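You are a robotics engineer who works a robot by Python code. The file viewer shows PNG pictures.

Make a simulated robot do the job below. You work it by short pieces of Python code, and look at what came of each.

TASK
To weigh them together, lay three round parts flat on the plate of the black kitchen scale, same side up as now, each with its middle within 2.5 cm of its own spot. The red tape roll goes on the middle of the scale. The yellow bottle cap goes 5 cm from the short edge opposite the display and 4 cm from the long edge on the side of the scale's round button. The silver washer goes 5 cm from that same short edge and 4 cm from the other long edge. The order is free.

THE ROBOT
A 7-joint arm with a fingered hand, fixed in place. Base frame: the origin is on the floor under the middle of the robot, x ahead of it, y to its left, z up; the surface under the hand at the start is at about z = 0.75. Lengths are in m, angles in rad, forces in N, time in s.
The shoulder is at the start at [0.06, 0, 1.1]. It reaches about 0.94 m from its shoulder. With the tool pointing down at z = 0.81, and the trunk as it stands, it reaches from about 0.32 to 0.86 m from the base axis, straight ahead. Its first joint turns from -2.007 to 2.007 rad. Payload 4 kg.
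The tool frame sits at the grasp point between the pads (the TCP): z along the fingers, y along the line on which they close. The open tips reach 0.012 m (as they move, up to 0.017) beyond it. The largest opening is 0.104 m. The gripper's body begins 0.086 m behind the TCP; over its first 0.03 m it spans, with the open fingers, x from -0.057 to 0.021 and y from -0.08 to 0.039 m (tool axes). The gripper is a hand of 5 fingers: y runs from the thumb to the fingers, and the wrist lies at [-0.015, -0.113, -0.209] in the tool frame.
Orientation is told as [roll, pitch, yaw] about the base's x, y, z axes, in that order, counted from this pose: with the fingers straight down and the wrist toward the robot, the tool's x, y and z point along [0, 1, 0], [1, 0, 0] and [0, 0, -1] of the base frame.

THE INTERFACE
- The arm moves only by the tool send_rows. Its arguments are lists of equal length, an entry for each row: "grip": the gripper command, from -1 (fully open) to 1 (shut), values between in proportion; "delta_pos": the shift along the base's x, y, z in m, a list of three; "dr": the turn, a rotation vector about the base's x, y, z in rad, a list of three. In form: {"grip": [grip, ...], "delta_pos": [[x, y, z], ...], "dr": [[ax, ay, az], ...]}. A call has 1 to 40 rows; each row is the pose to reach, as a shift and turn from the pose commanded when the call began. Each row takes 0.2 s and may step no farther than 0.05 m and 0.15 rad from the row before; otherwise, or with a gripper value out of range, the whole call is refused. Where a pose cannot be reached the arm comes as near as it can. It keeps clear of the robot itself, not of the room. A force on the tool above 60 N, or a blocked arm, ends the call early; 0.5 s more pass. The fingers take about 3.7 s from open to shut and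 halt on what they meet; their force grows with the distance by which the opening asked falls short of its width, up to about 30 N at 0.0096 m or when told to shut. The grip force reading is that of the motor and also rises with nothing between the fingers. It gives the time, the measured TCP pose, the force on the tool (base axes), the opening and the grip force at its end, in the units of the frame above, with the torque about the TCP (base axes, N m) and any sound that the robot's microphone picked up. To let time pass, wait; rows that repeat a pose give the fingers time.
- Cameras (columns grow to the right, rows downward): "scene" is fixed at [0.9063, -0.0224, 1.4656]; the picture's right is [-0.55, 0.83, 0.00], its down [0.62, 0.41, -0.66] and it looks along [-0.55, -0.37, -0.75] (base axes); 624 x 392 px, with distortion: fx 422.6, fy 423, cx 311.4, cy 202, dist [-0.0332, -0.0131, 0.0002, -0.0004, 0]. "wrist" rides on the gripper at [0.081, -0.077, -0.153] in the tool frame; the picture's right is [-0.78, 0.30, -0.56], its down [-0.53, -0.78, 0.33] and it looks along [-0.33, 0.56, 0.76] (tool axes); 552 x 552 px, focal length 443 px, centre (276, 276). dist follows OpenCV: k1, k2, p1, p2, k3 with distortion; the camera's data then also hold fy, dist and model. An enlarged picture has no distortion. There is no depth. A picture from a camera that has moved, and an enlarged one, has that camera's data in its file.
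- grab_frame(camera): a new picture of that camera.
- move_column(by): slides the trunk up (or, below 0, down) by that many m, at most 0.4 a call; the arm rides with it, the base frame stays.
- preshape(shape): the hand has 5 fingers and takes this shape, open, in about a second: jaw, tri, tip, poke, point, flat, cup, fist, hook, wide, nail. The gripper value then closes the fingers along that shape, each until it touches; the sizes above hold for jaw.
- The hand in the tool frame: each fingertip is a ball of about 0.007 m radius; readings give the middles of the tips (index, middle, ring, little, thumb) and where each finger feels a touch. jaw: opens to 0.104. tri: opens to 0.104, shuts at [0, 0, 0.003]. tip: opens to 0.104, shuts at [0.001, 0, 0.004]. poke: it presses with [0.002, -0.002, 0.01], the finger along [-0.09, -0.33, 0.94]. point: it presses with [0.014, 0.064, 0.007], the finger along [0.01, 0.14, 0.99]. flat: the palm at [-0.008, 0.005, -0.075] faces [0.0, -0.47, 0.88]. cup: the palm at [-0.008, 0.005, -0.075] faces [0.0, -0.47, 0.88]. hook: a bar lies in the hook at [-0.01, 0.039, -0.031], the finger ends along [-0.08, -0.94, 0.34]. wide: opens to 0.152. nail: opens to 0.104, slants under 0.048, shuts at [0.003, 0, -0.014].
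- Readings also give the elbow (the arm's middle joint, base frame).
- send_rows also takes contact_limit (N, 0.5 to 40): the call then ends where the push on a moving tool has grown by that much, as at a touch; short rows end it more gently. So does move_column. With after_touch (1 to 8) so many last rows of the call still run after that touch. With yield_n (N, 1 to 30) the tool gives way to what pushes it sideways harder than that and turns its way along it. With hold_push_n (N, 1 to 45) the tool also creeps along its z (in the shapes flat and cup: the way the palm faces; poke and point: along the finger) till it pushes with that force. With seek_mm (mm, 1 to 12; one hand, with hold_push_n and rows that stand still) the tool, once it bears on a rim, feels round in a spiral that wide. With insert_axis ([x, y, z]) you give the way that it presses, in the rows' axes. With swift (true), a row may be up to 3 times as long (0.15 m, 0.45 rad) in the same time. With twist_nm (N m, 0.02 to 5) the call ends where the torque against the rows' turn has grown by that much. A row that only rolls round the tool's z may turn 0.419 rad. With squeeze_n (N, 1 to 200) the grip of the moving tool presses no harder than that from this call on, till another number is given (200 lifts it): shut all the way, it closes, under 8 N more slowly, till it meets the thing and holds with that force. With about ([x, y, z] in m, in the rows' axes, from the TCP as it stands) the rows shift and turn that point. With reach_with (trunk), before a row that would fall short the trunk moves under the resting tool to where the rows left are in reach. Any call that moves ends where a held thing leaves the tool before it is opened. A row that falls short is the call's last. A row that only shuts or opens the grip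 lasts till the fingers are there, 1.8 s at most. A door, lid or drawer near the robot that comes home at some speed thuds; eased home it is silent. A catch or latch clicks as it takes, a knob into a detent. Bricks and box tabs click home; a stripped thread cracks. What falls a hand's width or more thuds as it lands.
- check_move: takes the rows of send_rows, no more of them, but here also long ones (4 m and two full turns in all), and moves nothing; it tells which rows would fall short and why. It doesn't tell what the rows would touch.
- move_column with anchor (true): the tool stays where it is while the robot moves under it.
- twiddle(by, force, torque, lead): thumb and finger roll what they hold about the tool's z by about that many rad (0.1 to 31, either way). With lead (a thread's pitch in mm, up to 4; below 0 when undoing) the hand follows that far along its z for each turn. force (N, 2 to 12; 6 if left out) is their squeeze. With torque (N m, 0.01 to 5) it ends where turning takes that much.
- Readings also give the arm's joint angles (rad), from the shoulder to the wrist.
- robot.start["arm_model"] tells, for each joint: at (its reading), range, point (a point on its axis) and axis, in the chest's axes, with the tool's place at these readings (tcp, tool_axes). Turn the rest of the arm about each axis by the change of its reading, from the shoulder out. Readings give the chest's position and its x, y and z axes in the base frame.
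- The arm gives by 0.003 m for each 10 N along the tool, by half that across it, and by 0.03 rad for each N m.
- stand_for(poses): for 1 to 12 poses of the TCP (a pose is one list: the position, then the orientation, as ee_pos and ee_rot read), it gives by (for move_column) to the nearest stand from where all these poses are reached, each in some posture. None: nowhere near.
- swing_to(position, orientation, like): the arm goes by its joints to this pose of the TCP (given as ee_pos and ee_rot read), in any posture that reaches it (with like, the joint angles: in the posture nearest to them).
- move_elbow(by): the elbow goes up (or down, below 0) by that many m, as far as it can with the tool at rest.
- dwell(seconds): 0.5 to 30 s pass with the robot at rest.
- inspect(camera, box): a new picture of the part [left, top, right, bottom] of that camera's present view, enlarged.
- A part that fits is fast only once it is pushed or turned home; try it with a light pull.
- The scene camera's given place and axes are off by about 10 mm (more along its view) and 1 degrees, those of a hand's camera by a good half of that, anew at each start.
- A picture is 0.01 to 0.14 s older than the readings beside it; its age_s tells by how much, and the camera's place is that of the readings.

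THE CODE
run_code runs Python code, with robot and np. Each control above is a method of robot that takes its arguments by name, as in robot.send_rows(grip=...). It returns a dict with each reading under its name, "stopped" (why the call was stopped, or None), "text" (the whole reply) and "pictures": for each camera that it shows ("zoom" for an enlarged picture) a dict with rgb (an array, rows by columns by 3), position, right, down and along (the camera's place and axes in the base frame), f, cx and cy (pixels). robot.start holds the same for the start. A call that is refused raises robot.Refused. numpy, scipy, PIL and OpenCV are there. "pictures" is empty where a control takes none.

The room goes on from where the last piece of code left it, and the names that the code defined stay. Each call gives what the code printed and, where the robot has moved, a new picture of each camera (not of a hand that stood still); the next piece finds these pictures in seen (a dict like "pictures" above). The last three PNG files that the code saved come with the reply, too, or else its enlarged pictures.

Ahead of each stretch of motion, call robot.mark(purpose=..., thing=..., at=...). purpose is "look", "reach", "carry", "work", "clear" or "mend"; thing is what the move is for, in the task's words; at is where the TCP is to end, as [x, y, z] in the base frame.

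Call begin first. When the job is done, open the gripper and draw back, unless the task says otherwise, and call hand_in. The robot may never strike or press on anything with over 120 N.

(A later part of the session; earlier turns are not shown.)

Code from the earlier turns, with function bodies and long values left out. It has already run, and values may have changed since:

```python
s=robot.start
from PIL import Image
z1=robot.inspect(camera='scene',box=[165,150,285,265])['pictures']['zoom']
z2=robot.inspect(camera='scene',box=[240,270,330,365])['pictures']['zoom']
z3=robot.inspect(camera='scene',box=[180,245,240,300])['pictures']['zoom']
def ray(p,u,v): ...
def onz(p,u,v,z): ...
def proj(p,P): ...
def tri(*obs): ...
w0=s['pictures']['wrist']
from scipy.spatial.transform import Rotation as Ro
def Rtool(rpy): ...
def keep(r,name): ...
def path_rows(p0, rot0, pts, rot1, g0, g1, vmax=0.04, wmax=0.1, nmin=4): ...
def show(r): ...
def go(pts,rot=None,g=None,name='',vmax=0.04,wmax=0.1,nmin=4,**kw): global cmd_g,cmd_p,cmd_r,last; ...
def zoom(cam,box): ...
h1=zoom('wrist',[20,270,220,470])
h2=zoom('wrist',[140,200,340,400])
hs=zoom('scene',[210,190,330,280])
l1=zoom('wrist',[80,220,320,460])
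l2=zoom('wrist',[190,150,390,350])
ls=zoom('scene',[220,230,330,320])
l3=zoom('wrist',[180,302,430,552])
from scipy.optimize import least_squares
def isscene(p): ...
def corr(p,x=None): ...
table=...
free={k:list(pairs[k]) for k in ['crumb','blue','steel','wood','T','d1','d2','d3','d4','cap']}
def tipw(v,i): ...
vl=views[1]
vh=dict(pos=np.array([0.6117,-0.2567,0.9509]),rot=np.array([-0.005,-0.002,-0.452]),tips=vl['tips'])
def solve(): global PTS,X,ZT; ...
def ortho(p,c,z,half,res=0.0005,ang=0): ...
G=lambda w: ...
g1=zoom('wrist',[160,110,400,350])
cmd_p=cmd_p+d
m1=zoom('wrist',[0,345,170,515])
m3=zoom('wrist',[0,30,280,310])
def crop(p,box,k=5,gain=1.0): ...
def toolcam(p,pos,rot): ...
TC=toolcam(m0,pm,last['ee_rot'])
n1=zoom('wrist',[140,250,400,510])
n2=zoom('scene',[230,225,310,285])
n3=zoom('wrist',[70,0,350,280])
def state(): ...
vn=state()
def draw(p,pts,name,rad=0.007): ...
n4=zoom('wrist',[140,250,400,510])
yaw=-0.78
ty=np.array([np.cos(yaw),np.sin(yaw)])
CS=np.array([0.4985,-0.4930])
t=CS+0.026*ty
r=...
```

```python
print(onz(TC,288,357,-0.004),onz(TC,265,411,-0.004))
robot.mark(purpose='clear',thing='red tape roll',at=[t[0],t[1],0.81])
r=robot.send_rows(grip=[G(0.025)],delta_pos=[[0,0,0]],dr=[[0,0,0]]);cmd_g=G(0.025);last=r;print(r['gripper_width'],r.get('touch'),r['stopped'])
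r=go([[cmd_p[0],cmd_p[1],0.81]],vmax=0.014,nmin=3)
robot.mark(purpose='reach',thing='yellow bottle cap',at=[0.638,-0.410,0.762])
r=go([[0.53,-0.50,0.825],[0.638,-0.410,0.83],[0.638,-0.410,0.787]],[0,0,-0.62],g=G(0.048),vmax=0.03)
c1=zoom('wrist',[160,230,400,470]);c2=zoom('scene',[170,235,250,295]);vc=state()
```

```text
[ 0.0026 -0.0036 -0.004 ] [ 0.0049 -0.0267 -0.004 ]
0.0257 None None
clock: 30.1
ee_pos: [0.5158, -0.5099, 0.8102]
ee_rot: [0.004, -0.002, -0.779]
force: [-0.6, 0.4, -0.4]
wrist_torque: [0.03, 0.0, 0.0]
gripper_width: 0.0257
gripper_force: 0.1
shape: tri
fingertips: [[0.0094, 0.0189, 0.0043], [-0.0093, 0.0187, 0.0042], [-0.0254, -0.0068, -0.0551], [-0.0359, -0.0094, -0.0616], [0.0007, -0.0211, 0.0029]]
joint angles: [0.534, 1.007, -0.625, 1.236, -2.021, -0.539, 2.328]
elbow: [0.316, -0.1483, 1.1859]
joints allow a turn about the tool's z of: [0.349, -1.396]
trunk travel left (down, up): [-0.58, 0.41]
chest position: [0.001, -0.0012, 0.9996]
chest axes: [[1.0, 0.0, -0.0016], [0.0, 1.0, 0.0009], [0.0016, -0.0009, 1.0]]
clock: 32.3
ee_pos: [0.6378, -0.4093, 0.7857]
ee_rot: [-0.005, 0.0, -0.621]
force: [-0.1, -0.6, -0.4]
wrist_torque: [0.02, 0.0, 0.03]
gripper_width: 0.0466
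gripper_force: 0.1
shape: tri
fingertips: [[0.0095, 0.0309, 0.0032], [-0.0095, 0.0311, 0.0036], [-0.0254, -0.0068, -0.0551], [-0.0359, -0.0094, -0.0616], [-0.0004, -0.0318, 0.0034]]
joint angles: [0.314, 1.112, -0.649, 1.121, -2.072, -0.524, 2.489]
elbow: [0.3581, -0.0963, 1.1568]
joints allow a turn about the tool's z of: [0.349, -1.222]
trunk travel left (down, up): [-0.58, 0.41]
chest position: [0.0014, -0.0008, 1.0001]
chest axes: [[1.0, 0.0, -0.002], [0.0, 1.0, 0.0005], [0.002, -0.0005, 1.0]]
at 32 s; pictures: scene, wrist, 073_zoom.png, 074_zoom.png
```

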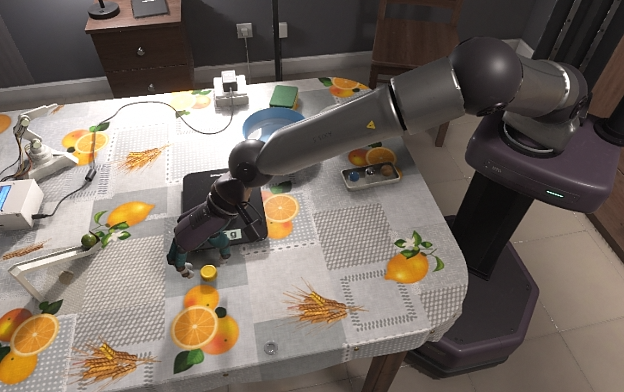

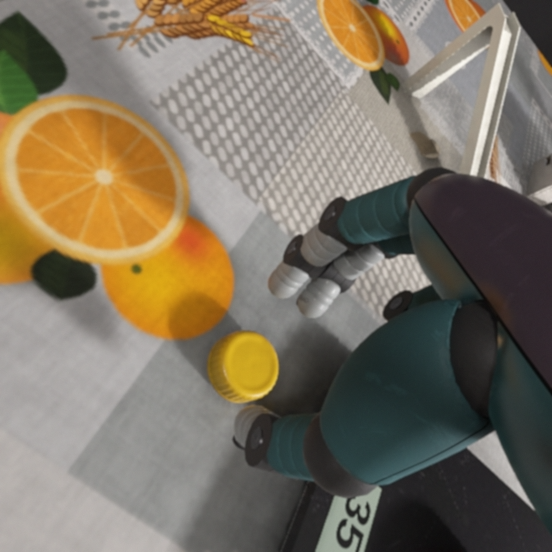

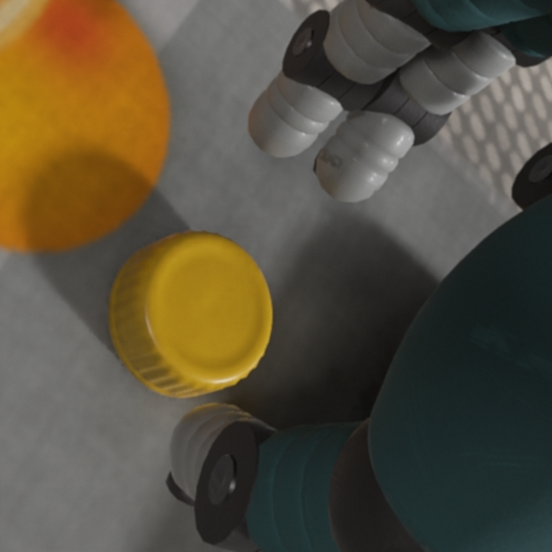

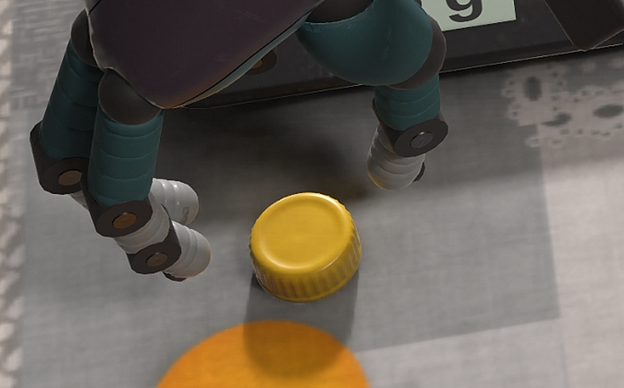

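```python
c3=zoom('wrist',[30,130,310,410])
HV={}
def vkey(p): return tuple(np.round(p['position'],3))
def addview(name,p,pos,rot): HV[name]=dict(key=np.array(p['position']),pos=np.array(pos),rot=np.array(rot),i=len(HV)) if name not in HV else HV[name]
addview('start',w0,s['ee_pos'],s['ee_rot']);addview('h',h1,vh['pos'],vh['rot']);addview('l',l1,vl['pos'],vl['rot'])
addview('g',g1,[0.6061,-0.2501,0.7703],[-0.005,0,-0.452]);addview('m',m1,[0.5506,-0.3774,0.8449],[0.001,0,-0.624]);addview('n',n1,vn['pos'],vn['rot'])
addview('n4',n4,[0.5601,-0.3271,0.7653],[-0.001,0.001,-0.661]);addview('c',c1,vc['pos'],vc['rot'])
def vof(p):
    k=min(HV,key=lambda k:np.linalg.norm(HV[k]['key']-p['position']))
    return k if np.linalg.norm(HV[k]['key']-p['position'])<0.002 else None
def vT(k,x):
    d=x[13+6*HV[k]['i']:19+6*HV[k]['i']];return Ro.from_rotvec(d[3:]).as_matrix(),d[:3]
def corr(p,x=None):
    x=X if x is None else x
    d=x[0:6] if isscene(p) else x[6:12]
    A=np.stack([p['right'],p['down'],p['along']],1)
    q=dict(p);pos=np.array(p['position'])+A@d[:3];B=A@Ro.from_rotvec(d[3:]).as_matrix()
    if not isscene(p):
        k=vof(p)
        if k is not None and HV[k]['i']<NV:
            R,t_=vT(k,x);pos=HV[k]['pos']+t_+R@(pos-HV[k]['pos']);B=R@B
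    q['position']=pos;q['right'],q['down'],q['along']=B.T
    return q
def tool2w(k,P,x=None):
    x=X if x is None else x
    R,t_=vT(k,x);return HV[k]['pos']+t_+R@Rtool(HV[k]['rot'])@np.array(P)
def w2tool(k,P):
    R,t_=vT(k,X);return (R@Rtool(HV[k]['rot'])).T@(P-HV[k]['pos']-t_)
known=[('l',vl['tips'][0],l2,308,239,2),('l',vl['tips'][1],l2,378,294,2),('l',vl['tips'][4],l3,98,463,3),
('h',vh['tips'][0],hs,192,318,1),('h',vh['tips'][4],hs,486,158,1),('l',vl['tips'][0],ls,198,292,1),('l',vl['tips'][4],ls,459,141,1),
('c',vc['tips'][0],c1,282,123,2),('c',vc['tips'][1],c1,349,170,2),('c',vc['tips'][4],c1,208,465,4),
('c',vc['tips'][0],c2,188,254,.5),('c',vc['tips'][1],c2,177,204,.5),('c',vc['tips'][4],c2,391,168,.5),
('n',vn['tips'][0],n1,296,110,2),('n',vn['tips'][1],n1,356,145,2),('n',vn['tips'][0],n2,224,258,.7),('n',vn['tips'][4],n2,363,195,.7)]
table['dot4'].append((n3,103,127));table['orange3'].append((n3,303,145));table['dot3'].append((n3,361,277));table['cor2'].append((n3,318,516));table['cor1'].append((n3,49,295))
free['tape2']+=[(n1,224,349),(n4,272,339)]
c0=seen['wrist'];table['orange3'].append((c0,104.5,177));table['dot3'].append((c0,137,269));table['cor2'].append((c0,69,472))
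free['cap']=[(z3,301,184),(c2,300.5,232),(c1,211,305),(m3,438,408),(h2,434,480)]
def solve(verbose=True):
    global X,PTS,ZT,NV
    NV=len(HV);n0=13+6*NV
    x0=np.r_[np.zeros(12),0.75,np.zeros(6*NV),np.concatenate([tri(*v)[0][:2] for v in table.values()]),np.concatenate([tri(*v)[0] for v in free.values()])]
    def unpack(x):
        D={};i=n0
        for k in table: D[k]=np.r_[x[i:i+2],x[12]];i+=2
        for k in free: D[k]=x[i:i+3];i+=3
        return D
    def res(x,verbose=False):
        C={}
        def cc(p):
            if id(p) not in C: C[id(p)]=corr(p,x)
            return C[id(p)]
        D=unpack(x);out=[x[:3]/[.008,.008,.014],x[3:6]/.015,x[6:9]/.005,x[9:12]/.009,[(x[12]-.75)/.005],x[13:n0]/np.tile([.0006]*3+[.003]*3,NV)]
        for k,obs in {**table,**free}.items():
            E=[(proj(cc(p),D[k])-[u,v])/p['f']*430 for p,u,v in obs]
            out+=[e/0.4 for e in E]
            if verbose: print(k,D[k],np.round([np.linalg.norm(e) for e in E],1))
        for k,P,p,u,v,sg in known:
            e=(proj(cc(p),tool2w(k,P,x))-[u,v])/p['f']*430;out.append(e/sg)
            if verbose: print('tip',k,np.round(e,1),end='; ')
        return np.concatenate(out)
    o=least_squares(res,x0,x_scale=0.01,max_nfev=12);X=o.x;PTS=unpack(X);ZT=X[12];res(X,verbose)
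    print();print(X[:13])
    if verbose: print(X[13:n0].reshape(-1,6))
solve()
print('cap in tool',w2tool('c',PTS['cap']),'tape2 in tool',w2tool('n4',PTS['tape2']))
```

```text
orange1 [ 0.4232 -0.3947  0.7516] [0.3 0.2]
dot1 [ 0.4676 -0.386   0.7516] [0.2 0.1]
orange2 [ 0.1541 -0.2843  0.7516] [0.1 0. ]
dot2 [ 0.1849 -0.3418  0.7516] [0.1 0. ]
orange3 [ 0.7313 -0.3581  0.7516] [0.2 0.2 0.2 0.1 0.2 0.3 0.1]
dot3 [ 0.6869 -0.367   0.7516] [0.2 0.1 0.1 0.  0.1 0.4 0.2]
dot4 [ 0.7201 -0.2962  0.7516] [0.2 0.  0.2 0.2 0.2 0.1]
cor1 [ 0.6682 -0.2756  0.7516] [0.2 0.2 0.2 0. ]
cor2 [ 0.612  -0.333   0.7516] [0.2 0.3 0.5 0.2 0.5 0.1]
crumb [ 0.6081 -0.5459  0.7516] [0.1 0. ]
blue [ 0.2632 -0.3006  0.7681] [0.1 0. ]
steel [ 0.2314 -0.2758  0.7677] [0. 0.]
wood [ 0.2036 -0.247   0.7697] [0.1 0. ]
T [ 0.5171 -0.3945  0.7722] [0.1 0.3 0.3 0.5 0.5]
d1 [ 0.5694 -0.4624  0.7692] [0.1 0. ]
d2 [ 0.5272 -0.4201  0.7691] [0.4 0.3 0.1 0.3]
d3 [ 0.5442 -0.4025  0.7694] [0.1 0.  0. ]
d4 [ 0.5868 -0.4453  0.7701] [0.1 0.1]
cap [ 0.6378 -0.408   0.7637] [0.3 0.5 0.4 0.4 0.5]
tape [ 0.6073 -0.2483  0.7691] [0.1 0.2 0.3 0.1]
washer [ 0.6874 -0.2229  0.7541] [0.2 0.2 0.1 0.2]
tape2 [ 0.5409 -0.3116  0.7688] [0.1 0.6 0.4 0.4]
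tip l [-2.3 -0.7]; tip l [-3.2 -0.5]; tip l [ 1.  -5.5]; tip h [ 0.5 -0.6]; tip h [ 0.8 -1. ]; tip l [-0.6  0.4]; tip l [-0.1 -0.3]; tip c [-1.6  1.8]; tip c [0.6 3. ]; tip c [ 1.9 -1.1]; tip c [0.2 0.4]; tip c [-0.1  0. ]; tip c [ 0.9 -0.4]; tip n [ 1.6 -1.4]; tip n [ 2.8 -0.2]; tip n [-0.5 -0.3]; tip n [-0.3  0. ]; 
[ 0.0078 -0.0038  0.0076 -0.011   0.0187 -0.0099 -0.0026  0.0026  0.0054
 -0.0012 -0.0005 -0.0011  0.7516]
[[ 0.0001 -0.      0.0001 -0.0004  0.0005 -0.0002]
 [ 0.0001  0.0005 -0.0002  0.0015  0.0015  0.0011]
 [ 0.0008  0.0007  0.0006 -0.0002  0.0015  0.0019]
 [-0.0002 -0.     -0.0002  0.0005 -0.     -0.0008]
 [ 0.0003 -0.0005 -0.0005 -0.0018 -0.0004 -0.0012]
 [ 0.0006  0.0009 -0.0001 -0.0021 -0.0037  0.    ]
 [-0.001  -0.0016  0.0011  0.0006  0.0004  0.0012]
 [-0.0006  0.     -0.0007  0.0001 -0.0005 -0.0028]]
cap in tool [ 0.0015 -0.0003  0.0213] tape2 in tool [ 0.0023 -0.0248 -0.0024]
at 32 s; pictures: 076_zoom.png
```

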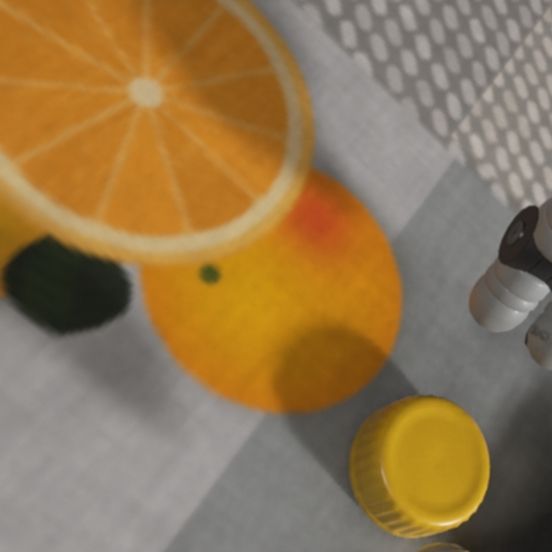

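```python
r=go([[0.6382,-0.4096,0.7625]],g=G(0.040),vmax=0.005,contact_limit=2)
c4=zoom('wrist',[160,230,400,470]);c5=zoom('scene',[170,240,250,300])
```

```text
clock: 34.2
ee_pos: [0.638, -0.4091, 0.7629]
ee_rot: [-0.005, 0.002, -0.621]
force: [-0.9, 0.1, -0.8]
wrist_torque: [0.0, 0.01, 0.02]
gripper_width: 0.0409
gripper_force: 0.1
shape: tri
fingertips: [[0.0088, 0.0268, 0.0038], [-0.0088, 0.0276, 0.0043], [-0.0254, -0.0068, -0.0551], [-0.0359, -0.0094, -0.0616], [-0.0003, -0.0285, 0.0027]]
joint angles: [0.326, 1.147, -0.623, 1.119, -2.037, -0.487, 2.45]
elbow: [0.3653, -0.1018, 1.1427]
joints allow a turn about the tool's z of: [0.349, -1.222]
trunk travel left (down, up): [-0.58, 0.41]
chest position: [0.0014, -0.0008, 1.0001]
chest axes: [[1.0, 0.0, -0.002], [0.0, 1.0, 0.0005], [0.002, -0.0005, 1.0]]
at 34 s; pictures: scene, wrist, 078_zoom.png, 079_zoom.png
```

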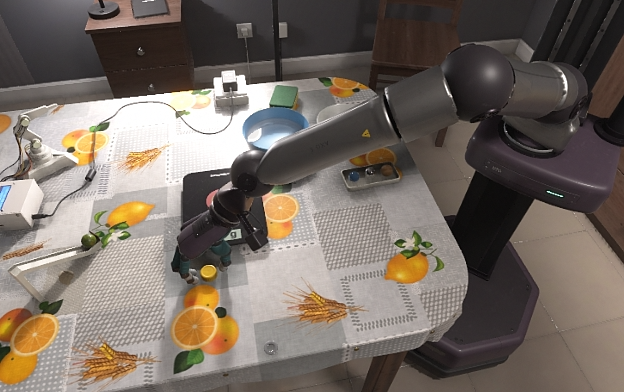

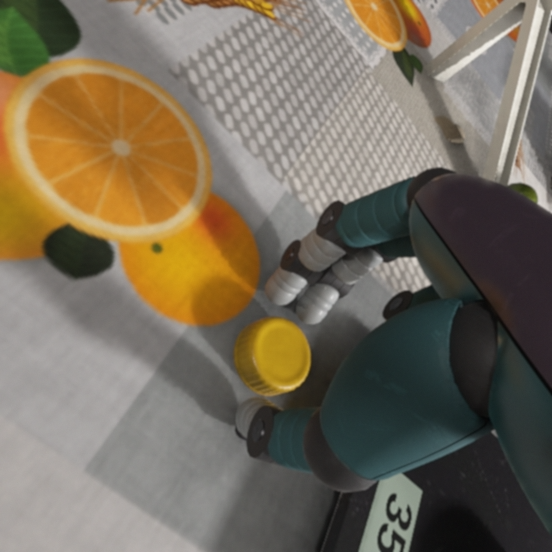

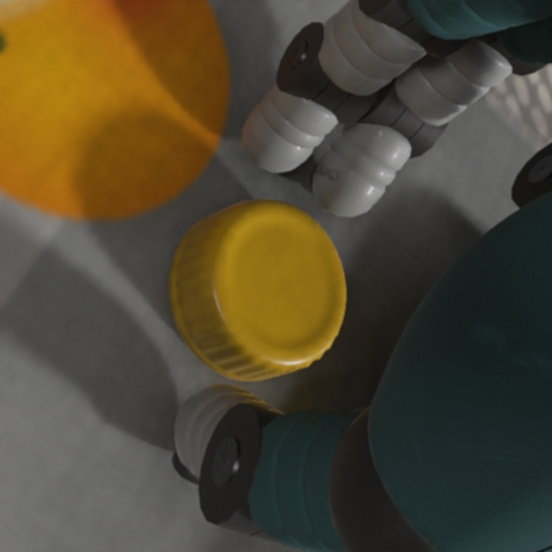

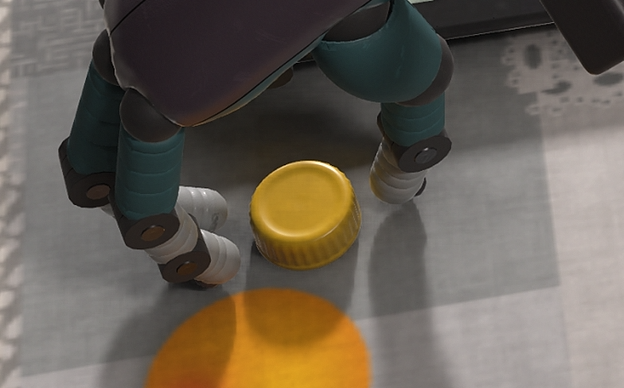

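```python
r=robot.send_rows(grip=[1,1],delta_pos=[[0,0,0]]*2,dr=[[0,0,0]]*2,squeeze_n=3.5);cmd_g=1;last=r;show(r)
c6=zoom('wrist',[160,230,400,470]);c7=zoom('scene',[170,240,250,300])
```

```text
clock: 35.6
ee_pos: [0.638, -0.409, 0.7629]
ee_rot: [-0.005, 0.002, -0.621]
force: [0.2, -0.8, 0.5]
mean force: [0.09, 0.12, 0.13]
wrist_torque: [-0.04, -0.01, 0.02]
gripper_width: 0.0237
gripper_force: 4.0
shape: tri
fingertips: [[0.0085, 0.0182, 0.0036], [-0.0089, 0.0189, 0.004], [-0.0245, -0.0073, -0.0596], [-0.0366, -0.0067, -0.0655], [-0.0001, -0.022, 0.0029]]
touch: [[0.0052, 0.0138, 0.0029], [-0.0071, 0.0141, 0.0034], -, -, [-0.0003, -0.0161, 0.0028]]
joint angles: [0.328, 1.147, -0.623, 1.119, -2.037, -0.487, 2.45]
elbow: [0.3653, -0.1018, 1.1427]
joints allow a turn about the tool's z of: [0.349, -1.222]
trunk travel left (down, up): [-0.58, 0.41]
chest position: [0.0014, -0.0008, 1.0001]
chest axes: [[1.0, 0.0, -0.002], [0.0, 1.0, 0.0005], [0.002, -0.0005, 1.0]]
at 36 s; pictures: scene, wrist, 082_zoom.png, 083_zoom.png
```

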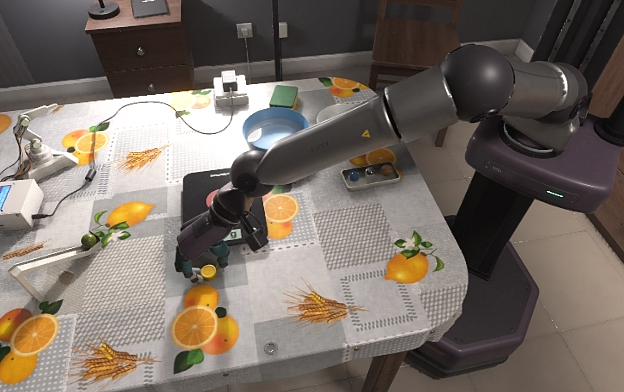

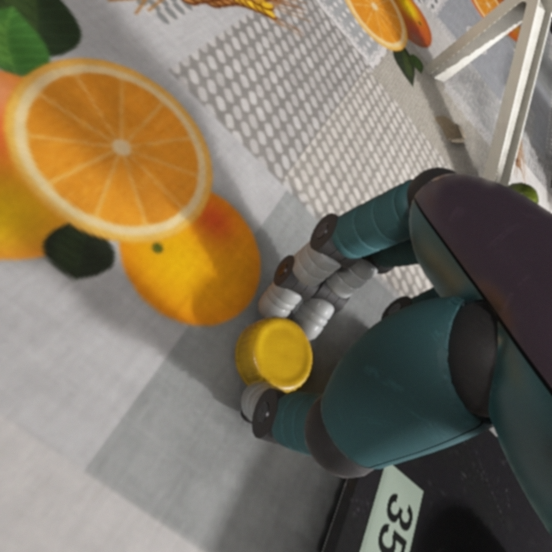

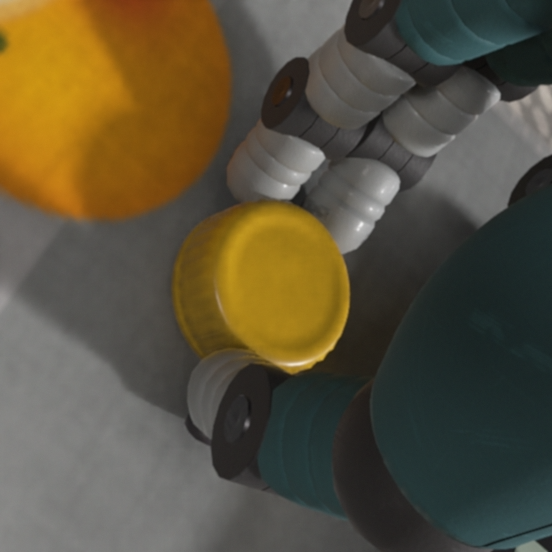

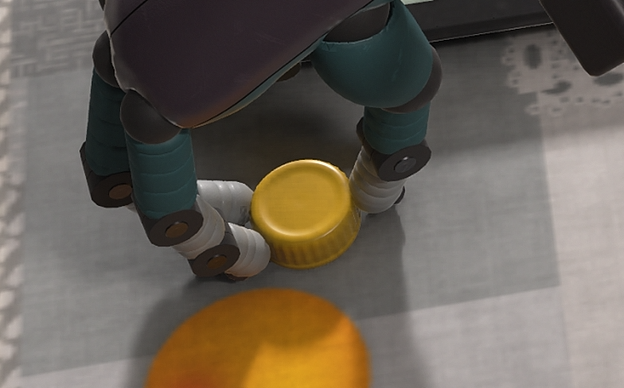

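```python
im,fo=ortho(z1,[0.495,-0.505],0.7695,0.15,0.0004,ang=np.pi/4);Image.fromarray(im).save('o.png')
robot.mark(purpose='carry',thing='yellow bottle cap',at=[0.424,-0.503,0.781])
r=go([[cmd_p[0],cmd_p[1],0.79],[cmd_p[0]-0.005,cmd_p[1]-0.002,0.803]],vmax=0.012)
c8=zoom('wrist',[160,230,400,470]);Image.fromarray(c8['rgb']).save('a.png')
```

```text
clock: 37.2
ee_pos: [0.6327, -0.4124, 0.8032]
ee_rot: [-0.005, 0.003, -0.618]
force: [0.3, 0.4, 0.0]
wrist_torque: [0.0, -0.04, 0.0]
gripper_width: 0.0232
gripper_force: 3.5
shape: tri
fingertips: [[0.0085, 0.0182, 0.0036], [-0.0089, 0.0189, 0.004], [-0.0244, -0.0046, -0.0612], [-0.0373, -0.0069, -0.0673], [-0.0001, -0.022, 0.0029]]
touch: [[0.0061, 0.0139, 0.0033], [-0.0075, 0.0147, 0.0029], -, -, [0.0002, -0.0168, 0.0025]]
joint angles: [0.318, 1.079, -0.653, 1.133, -2.098, -0.543, 2.498]
elbow: [0.3533, -0.0974, 1.1666]
joints allow a turn about the tool's z of: [0.349, -1.222]
trunk travel left (down, up): [-0.58, 0.41]
chest position: [0.0013, -0.0008, 0.9998]
chest axes: [[1.0, 0.0, -0.0019], [0.0, 1.0, 0.0005], [0.0019, -0.0005, 1.0]]
at 37 s; pictures: scene, wrist, o.png, a.png
```

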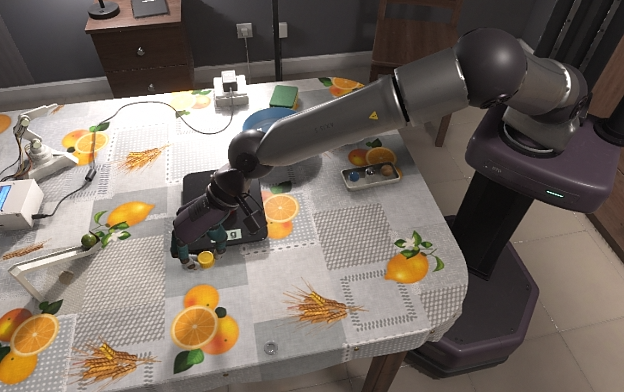

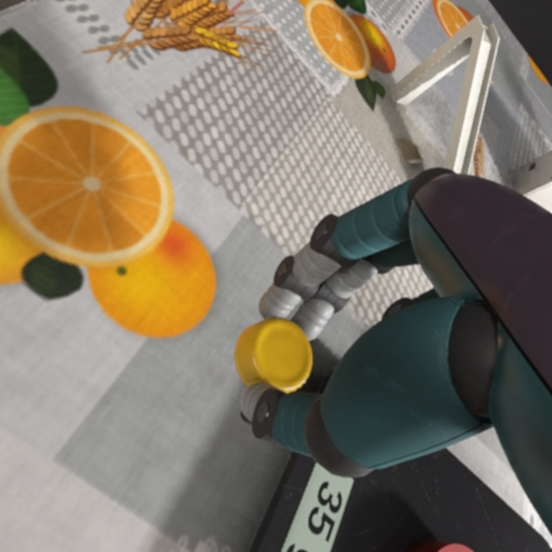

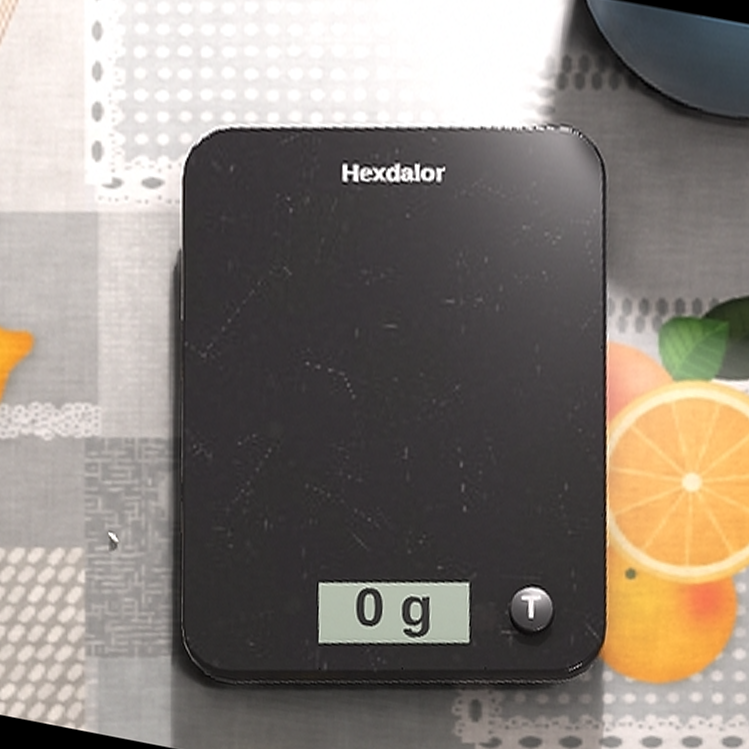

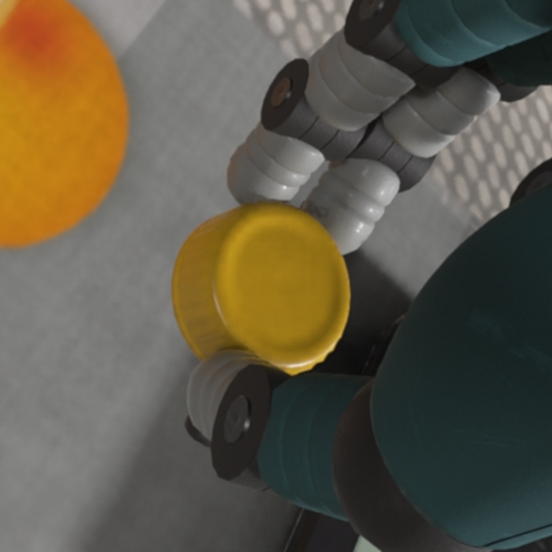

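```python
SP=dict(tape=fo(394.5,400),cap=fo(506,252),washer=fo(283,252));print(SP)
yaw=-0.92;t=SP['cap'][:2]+0.001*np.array([np.cos(yaw),np.sin(yaw)])
robot.mark(purpose='carry',thing='yellow bottle cap',at=[t[0],t[1],0.781])
r=go([[0.58,-0.435,0.84],[t[0],t[1],0.855],[t[0],t[1],0.789]],[0,0,yaw],vmax=0.03)
if not r['stopped']:
    r=go([[t[0],t[1],0.7785]],vmax=0.002,contact_limit=1.5)
c9=zoom('wrist',[130,200,430,500])
```

```text
{'tape': array([ 0.4966, -0.4924,  0.7695]), 'cap': array([ 0.4232, -0.5027,  0.7695]), 'washer': array([ 0.4862, -0.5658,  0.7695])}
clock: 40.2
ee_pos: [0.422, -0.5051, 0.7896]
ee_rot: [0.001, 0.0, -0.917]
force: [0.2, 0.6, 0.0]
wrist_torque: [0.0, -0.02, 0.02]
gripper_width: 0.0228
gripper_force: 2.9
shape: tri
fingertips: [[0.0085, 0.0182, 0.0036], [-0.0089, 0.0189, 0.004], [-0.0244, -0.0046, -0.0612], [-0.0373, -0.0069, -0.0673], [-0.0001, -0.022, 0.0029]]
touch: [[0.006, 0.0138, 0.0046], [-0.0073, 0.0139, 0.0036], -, -, [-0.0003, -0.0164, 0.0032]]
joint angles: [0.63, 0.883, -0.531, 1.522, -1.868, -0.374, 2.087]
elbow: [0.2773, -0.1607, 1.2202]
joints allow a turn about the tool's z of: [0.524, -2.094]
trunk travel left (down, up): [-0.58, 0.41]
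chest position: [0.0007, -0.0012, 0.9996]
chest axes: [[1.0, 0.0, -0.0013], [0.0, 1.0, 0.0009], [0.0013, -0.0009, 1.0]]
clock: 42.5
ee_pos: [0.4235, -0.5044, 0.781]
ee_rot: [0.001, 0.0, -0.917]
force: [0.7, -0.4, 1.7]
wrist_torque: [-0.02, -0.01, 0.01]
gripper_width: 0.0227
gripper_force: 3.2
shape: tri
fingertips: [[0.0085, 0.0182, 0.0036], [-0.0089, 0.0189, 0.004], [-0.0244, -0.0046, -0.0612], [-0.0373, -0.0069, -0.0673], [-0.0001, -0.022, 0.0029]]
touch: [[0.0069, 0.014, 0.0044], [-0.0067, 0.0135, 0.0045], -, -, [-0.0001, -0.0176, 0.0026]]
joint angles: [0.641, 0.897, -0.51, 1.52, -1.84, -0.356, 2.058]
elbow: [0.2813, -0.1648, 1.219]
joints allow a turn about the tool's z of: [0.524, -2.094]
trunk travel left (down, up): [-0.58, 0.41]
chest position: [0.0006, -0.0011, 0.9996]
chest axes: [[1.0, 0.0, -0.0012], [0.0, 1.0, 0.0007], [0.0012, -0.0007, 1.0]]
stopped in row 8: the force on the tool changed by as much as was asked; the commanded pose now lies on the row's line, as far along as the tool got
at 43 s; pictures: scene, wrist, 090_zoom.png
```

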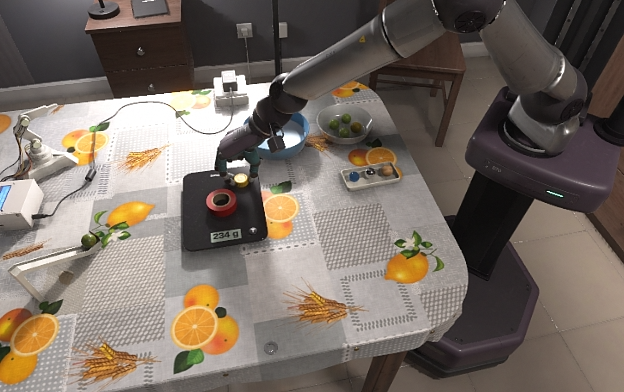

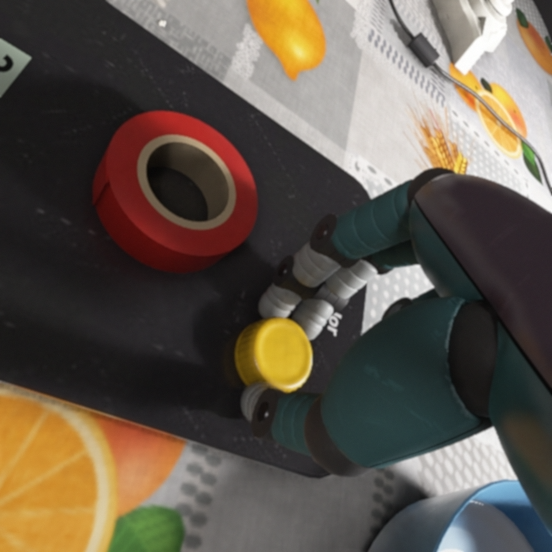

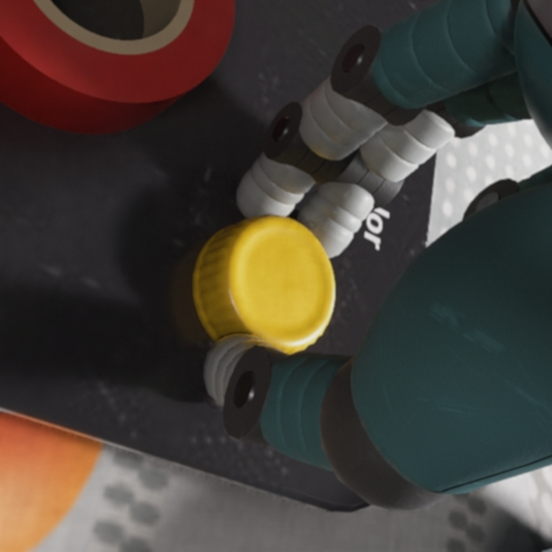

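```python
W=PTS['washer'];print([(onz(corr(z2),*uv,.7516)-W)[:2]@[.707,.707] for uv in[(200,375),(400,333),(520,308)]])
robot.mark(purpose='clear',thing='yellow bottle cap',at=[t[0],t[1],0.806])
r=robot.send_rows(grip=[G(0.041)],delta_pos=[[0,0,0]],dr=[[0,0,0]]);cmd_g=G(0.041);last=r;print(r['gripper_width'],r.get('touch'),r['stopped'])
r=go([[cmd_p[0],cmd_p[1],0.808]],vmax=0.014,nmin=3)
robot.mark(purpose='reach',thing='silver washer',at=[W[0],W[1],0.75])
r=go([[0.435,-0.49,0.85],[0.62,-0.29,0.85],[W[0]-0.001,W[1]-0.003,0.825]],[0,0,-0.52],vmax=0.042)
r=robot.preshape(shape='nail');last=r;cmd_g=-1;show(r)
e1=zoom('scene',[165,150,285,265])
```

```text
[np.float64(0.019729014205710913), np.float64(0.018626548352385443), np.float64(0.01802939769613075)]
0.0395 None None
clock: 45.1
ee_pos: [0.4227, -0.5034, 0.8066]
ee_rot: [0.001, 0.0, -0.917]
force: [0.0, 0.6, -0.5]
wrist_torque: [0.02, 0.02, 0.01]
gripper_width: 0.0395
gripper_force: 0.1
shape: tri
fingertips: [[0.0091, 0.0288, 0.0041], [-0.0091, 0.028, 0.0046], [-0.025, -0.0072, -0.0548], [-0.0367, -0.0079, -0.0617], [0.0005, -0.0287, 0.0033]]
joint angles: [0.593, 0.862, -0.583, 1.522, -1.902, -0.41, 2.142]
elbow: [0.2795, -0.1465, 1.2255]
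joints allow a turn about the tool's z of: [0.524, -2.094]
trunk travel left (down, up): [-0.58, 0.41]
chest position: [0.0007, -0.0011, 0.9996]
chest axes: [[1.0, 0.0, -0.0013], [0.0, 1.0, 0.0008], [0.0013, -0.0008, 1.0]]
clock: 49.0
ee_pos: [0.6851, -0.2251, 0.8237]
ee_rot: [-0.002, 0.002, -0.525]
force: [-0.7, 0.5, -0.2]
wrist_torque: [0.01, 0.0, 0.01]
gripper_width: 0.0395
gripper_force: 0.0
shape: tri
fingertips: [[0.0091, 0.0288, 0.0041], [-0.0091, 0.028, 0.0046], [-0.025, -0.0072, -0.0548], [-0.0367, -0.0079, -0.0617], [0.0005, -0.0287, 0.0033]]
joint angles: [-0.103, 0.979, -0.757, 1.335, -2.157, -0.48, 2.709]
elbow: [0.3468, 0.0291, 1.193]
joints allow a turn about the tool's z of: [0.175, -1.745]
trunk travel left (down, up): [-0.58, 0.41]
chest position: [0.0023, 0.0001, 0.9992]
chest axes: [[1.0, 0.0, -0.002], [0.0, 1.0, -0.0002], [0.002, 0.0002, 1.0]]
clock: 49.9
ee_pos: [0.685, -0.2251, 0.8236]
ee_rot: [-0.002, 0.002, -0.525]
force: [-0.3, -0.3, -0.5]
wrist_torque: [0.01, 0.01, 0.01]
gripper_width: 0.0947
gripper_force: 0.2
shape: nail
fingertips: [[-0.0005, 0.0546, 0.0034], [-0.0098, -0.0043, -0.0426], [-0.025, -0.0072, -0.0548], [-0.0367, -0.0079, -0.0617], [-0.0001, -0.0594, 0.0017]]
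joint angles: [-0.103, 0.979, -0.757, 1.335, -2.157, -0.48, 2.709]
elbow: [0.3468, 0.0291, 1.193]
trunk travel left (down, up): [-0.58, 0.41]
chest position: [0.0023, 0.0002, 0.9992]
chest axes: [[1.0, 0.0, -0.002], [0.0, 1.0, -0.0003], [0.002, 0.0003, 1.0]]
at 50 s; pictures: scene, wrist, 096_zoom.png
```

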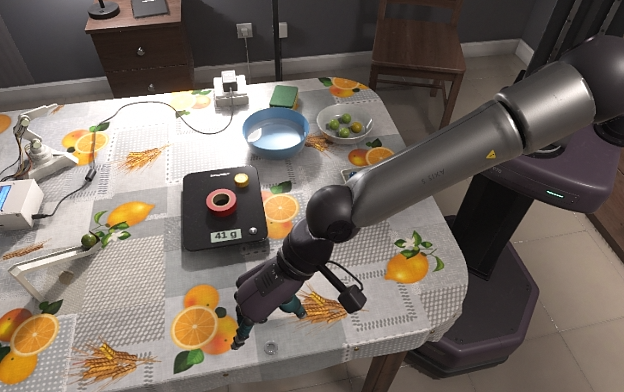

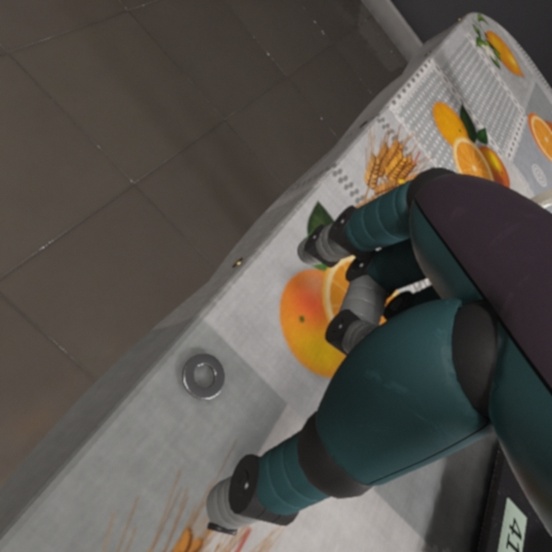

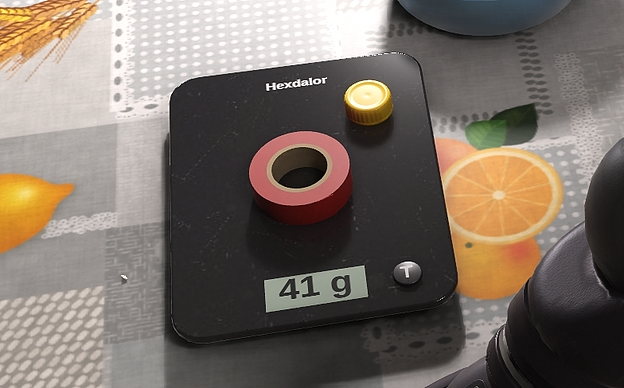

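```python
ve=state();e2=zoom('wrist',[140,230,380,470]);e3=zoom('scene',[222,290,322,370])
r=go([[W[0]-0.0012,W[1]-0.0025,0.762]],g=G(0.035),vmax=0.008,nmin=12)
vf=state();f1=zoom('wrist',[160,230,400,470]);f2=zoom('scene',[232,305,312,367]);f3=zoom('wrist',[200,100,500,400])
for n,z in (('a',e2),('b',f1),('c',f2)): Image.fromarray(z['rgb']).save(n+'.png')
```

```text
clock: 53.0
ee_pos: [0.6837, -0.2255, 0.7614]
ee_rot: [-0.002, 0.002, -0.525]
force: [0.8, 0.0, 0.7]
wrist_torque: [0.0, 0.0, -0.01]
gripper_width: 0.0354
gripper_force: 0.0
shape: nail
fingertips: [[0.0025, 0.0234, -0.0137], [-0.0093, -0.0044, -0.0481], [-0.0245, -0.0074, -0.0549], [-0.0367, -0.0079, -0.0617], [0.0003, -0.0275, -0.0155]]
joint angles: [-0.037, 1.058, -0.632, 1.337, -2.091, -0.353, 2.62]
elbow: [0.3669, 0.0123, 1.1744]
joints allow a turn about the tool's z of: [0.175, -1.745]
trunk travel left (down, up): [-0.58, 0.41]
chest position: [0.0024, 0.0001, 0.9994]
chest axes: [[1.0, 0.0, -0.0021], [0.0, 1.0, -0.0002], [0.0021, 0.0002, 1.0]]
at 53 s; pictures: scene, wrist, a.png, b.png, c.png
```

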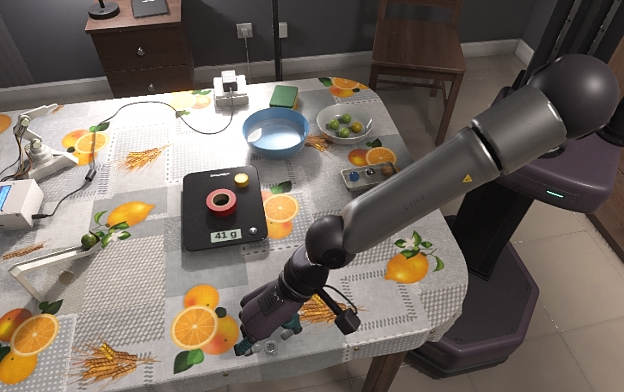

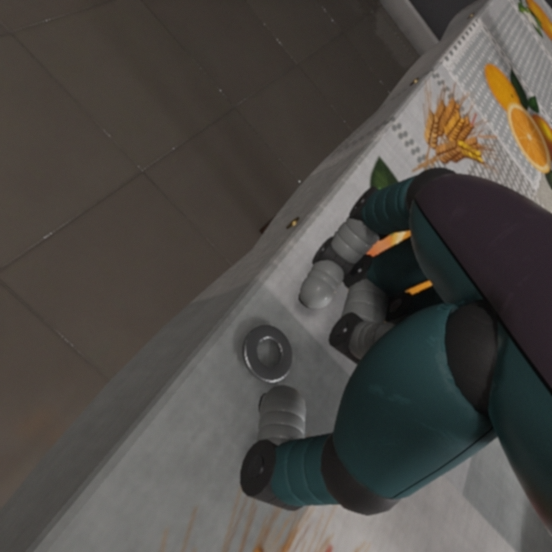

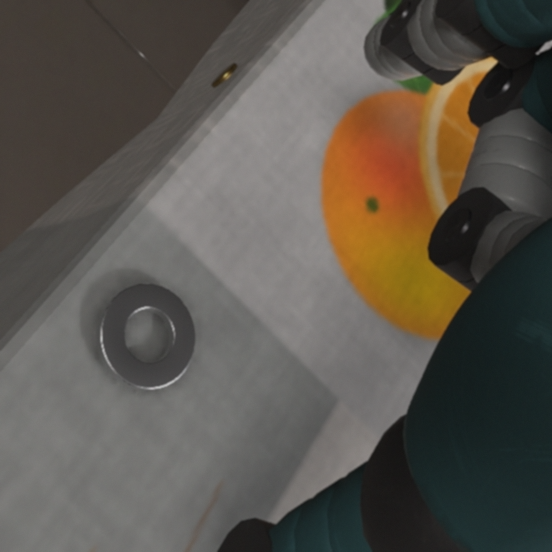

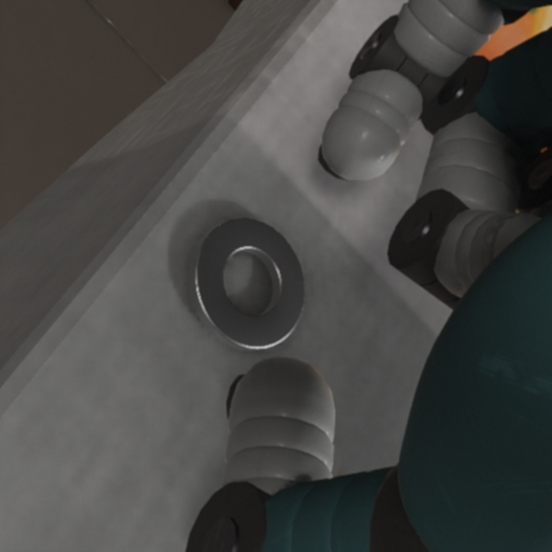

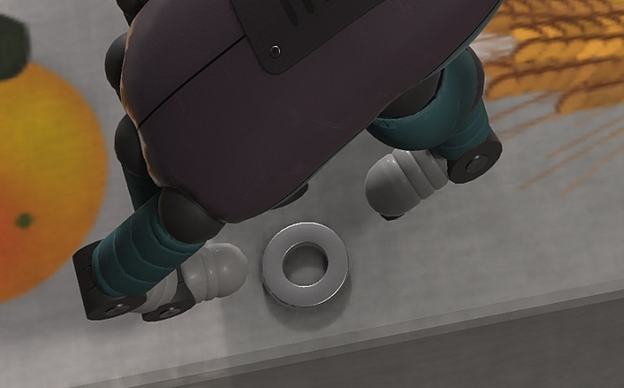

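```python
addview('e',e2,ve['pos'],ve['rot']);addview('f',f1,vf['pos'],vf['rot'])
table['dot4']+=[(e2,372.5,205),(f2,24,220.5)];table['cor1'].append((e2,338,401))
free['washer']+=[(e2,150,334),(f1,253,280.5),(f2,305,264)]
table['cor3']=[(e2,146,206),(f1,236,124),(f2,226,347)]
known+=[('f',vf['tips'][0],f1,358,145,1.5),('f',vf['tips'][4],f1,287,403,2),('f',vf['tips'][0],f2,221,269,.4),('f',vf['tips'][4],f2,394,186,.4)]
solve()
print('washer in tool',w2tool('f',PTS['washer']))
Ti=tri((corr(f1),358,145),(corr(f2),221,269));Tt=tri((corr(f1),287,403),(corr(f2),394,186));Tw=tri((corr(f1),253,280.5),(corr(f2),305,264))
for T in (Ti,Tt,Tw): print(w2tool('f',T[0]),T[1])
draw(f1,[tool2w('f',vf['tips'][i]) for i in(0,4)]+[PTS['washer']],'a.png');draw(f2,[tool2w('f',vf['tips'][i]) for i in(0,4)]+[PTS['washer']],'b.png')
```

```text
orange1 [ 0.4224 -0.3952  0.7513] [0.3 0.2]
dot1 [ 0.4668 -0.3864  0.7513] [0.2 0.1]
orange2 [ 0.1531 -0.2851  0.7513] [0.1 0. ]
dot2 [ 0.1839 -0.3426  0.7513] [0. 0.]
orange3 [ 0.7306 -0.3583  0.7513] [0.2 0.2 0.1 0.1 0.1 0.3 0.1]
dot3 [ 0.6861 -0.3673  0.7513] [0.3 0.  0.1 0.  0.1 0.4 0.2]
dot4 [ 0.7192 -0.2962  0.7513] [0.1 0.1 0.3 0.2 0.2 0.2 0.3 0.1]
cor1 [ 0.6674 -0.2757  0.7513] [0.1 0.1 0.4 0.1 0.5]
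cor2 [ 0.611  -0.3332  0.7513] [0.1 0.3 0.4 0.2 0.5 0.2]
cor3 [ 0.7173 -0.2261  0.7513] [0.2 0.5 1.2]
crumb [ 0.6076 -0.5462  0.7513] [0.1 0.1]
blue [ 0.2621 -0.3013  0.7679] [0.1 0. ]
steel [ 0.2303 -0.2766  0.7676] [0.1 0. ]
wood [ 0.2024 -0.2478  0.7697] [0.1 0. ]
T [ 0.5161 -0.3949  0.7719] [0.  0.4 0.3 0.5 0.6]
d1 [ 0.5688 -0.4628  0.7689] [0. 0.]
d2 [ 0.5264 -0.4205  0.7688] [0.3 0.3 0.1 0.3]
d3 [ 0.5433 -0.4029  0.7692] [0.1 0.  0. ]
d4 [ 0.5861 -0.4457  0.7697] [0.1 0.1]
cap [ 0.637  -0.4084  0.7634] [0.2 0.4 0.4 0.4 0.5]
tape [ 0.6063 -0.2484  0.7691] [0.2 0.1 0.3 0.1]
washer [ 0.6864 -0.223   0.7542] [0.2 0.1 0.2 0.3 0.3 0.2 0.2]
tape2 [ 0.5398 -0.312   0.7684] [0.2 0.6 0.4 0.4]
tip l [-2.8 -2.7]; tip l [-3.7 -2.3]; tip l [ 0.2 -8.9]; tip h [ 0.4 -0.1]; tip h [ 0.9 -0.4]; tip l [-0.7  1. ]; tip l [-0.1  0.2]; tip c [-2.2 -0.4]; tip c [-0.   0.9]; tip c [ 1.1 -4. ]; tip c [-0.1  0.7]; tip c [-0.3  0.3]; tip c [ 0.7 -0.1]; tip n [ 1.1 -3.7]; tip n [ 2.2 -2.4]; tip n [-0.6  0.1]; tip n [-0.4  0.4]; tip f [-1.1  1.6]; tip f [0.7 9. ]; tip f [ 0.1 -0.2]; tip f [-0.3 -1.3]; 
[ 0.0072 -0.0051  0.0082 -0.0117  0.0192 -0.0121 -0.0024  0.0038  0.0051
 -0.0002 -0.0005 -0.002   0.7513]
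[[ 0.     -0.0002 -0.     -0.0007  0.0012 -0.0002]
 [-0.      0.0005 -0.0001  0.0025  0.0013  0.001 ]
 [ 0.0008  0.0008  0.0005  0.0008  0.0017  0.0017]
 [-0.0001 -0.     -0.0003  0.0017  0.0003 -0.0009]
 [ 0.0003 -0.0007 -0.0006 -0.002  -0.0006 -0.0013]
 [ 0.0006  0.0009 -0.0001 -0.002  -0.0033 -0.0006]
 [-0.001  -0.0016  0.0011  0.0005  0.0005  0.0012]
 [-0.0004 -0.     -0.0006 -0.0001 -0.0008 -0.0033]
 [-0.0006 -0.      0.0006 -0.0025  0.0013  0.0015]
 [ 0.0004  0.0003 -0.0006 -0.0011 -0.0002 -0.0026]]
washer in tool [0.003  0.0009 0.0066]
[ 0.003   0.0237 -0.0147] [0.0002, 0.0002]
[ 0.0043 -0.0264 -0.0198] [0.0001, 0.0001]
[0.0033 0.0007 0.0063] [0.0002, 0.0002]
at 53 s; pictures: a.png, b.png
```

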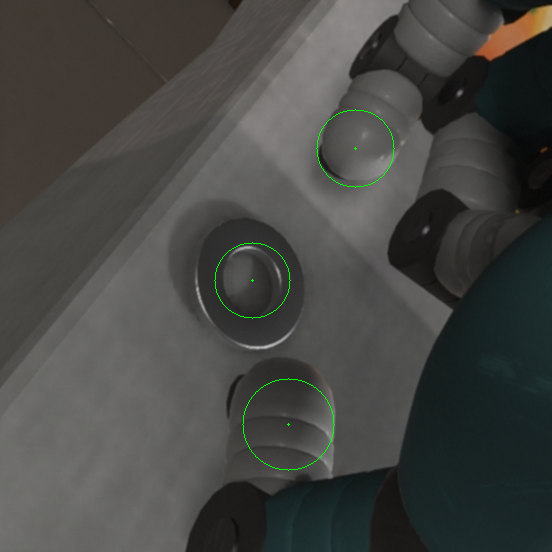

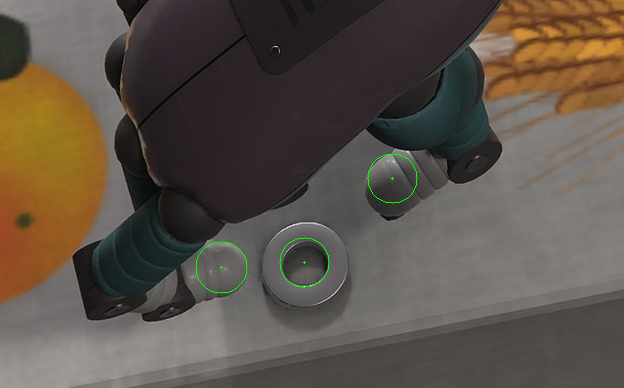

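```python
robot.mark(purpose='reach',thing='silver washer',at=[0.686,-0.226,0.745])
r=go([[0.6865,-0.2260,0.7495]],vmax=0.005)
vi=state();i1=zoom('wrist',[190,240,390,440]);i2=zoom('scene',[240,322,302,370])
addview('i',i1,vi['pos'],vi['rot'])
```

```text
clock: 54.3
ee_pos: [0.685, -0.2263, 0.7503]
ee_rot: [-0.002, 0.002, -0.525]
force: [-0.7, -0.6, -0.6]
wrist_torque: [0.02, -0.01, 0.0]
gripper_width: 0.0355
gripper_force: 0.0
shape: nail
fingertips: [[0.0025, 0.0238, -0.0141], [-0.0092, -0.004, -0.0467], [-0.0245, -0.0074, -0.0549], [-0.0364, -0.0081, -0.0616], [0.0008, -0.0259, -0.0148]]
joint angles: [-0.026, 1.075, -0.613, 1.332, -2.073, -0.333, 2.601]
elbow: [0.3685, 0.0077, 1.1662]
joints allow a turn about the tool's z of: [0.175, -1.745]
trunk travel left (down, up): [-0.58, 0.41]
chest position: [0.0024, 0.0001, 0.9994]
chest axes: [[1.0, 0.0, -0.0021], [0.0, 1.0, -0.0002], [0.0021, 0.0002, 1.0]]
at 54 s; pictures: scene, wrist, 106_zoom.png, 107_zoom.png
```

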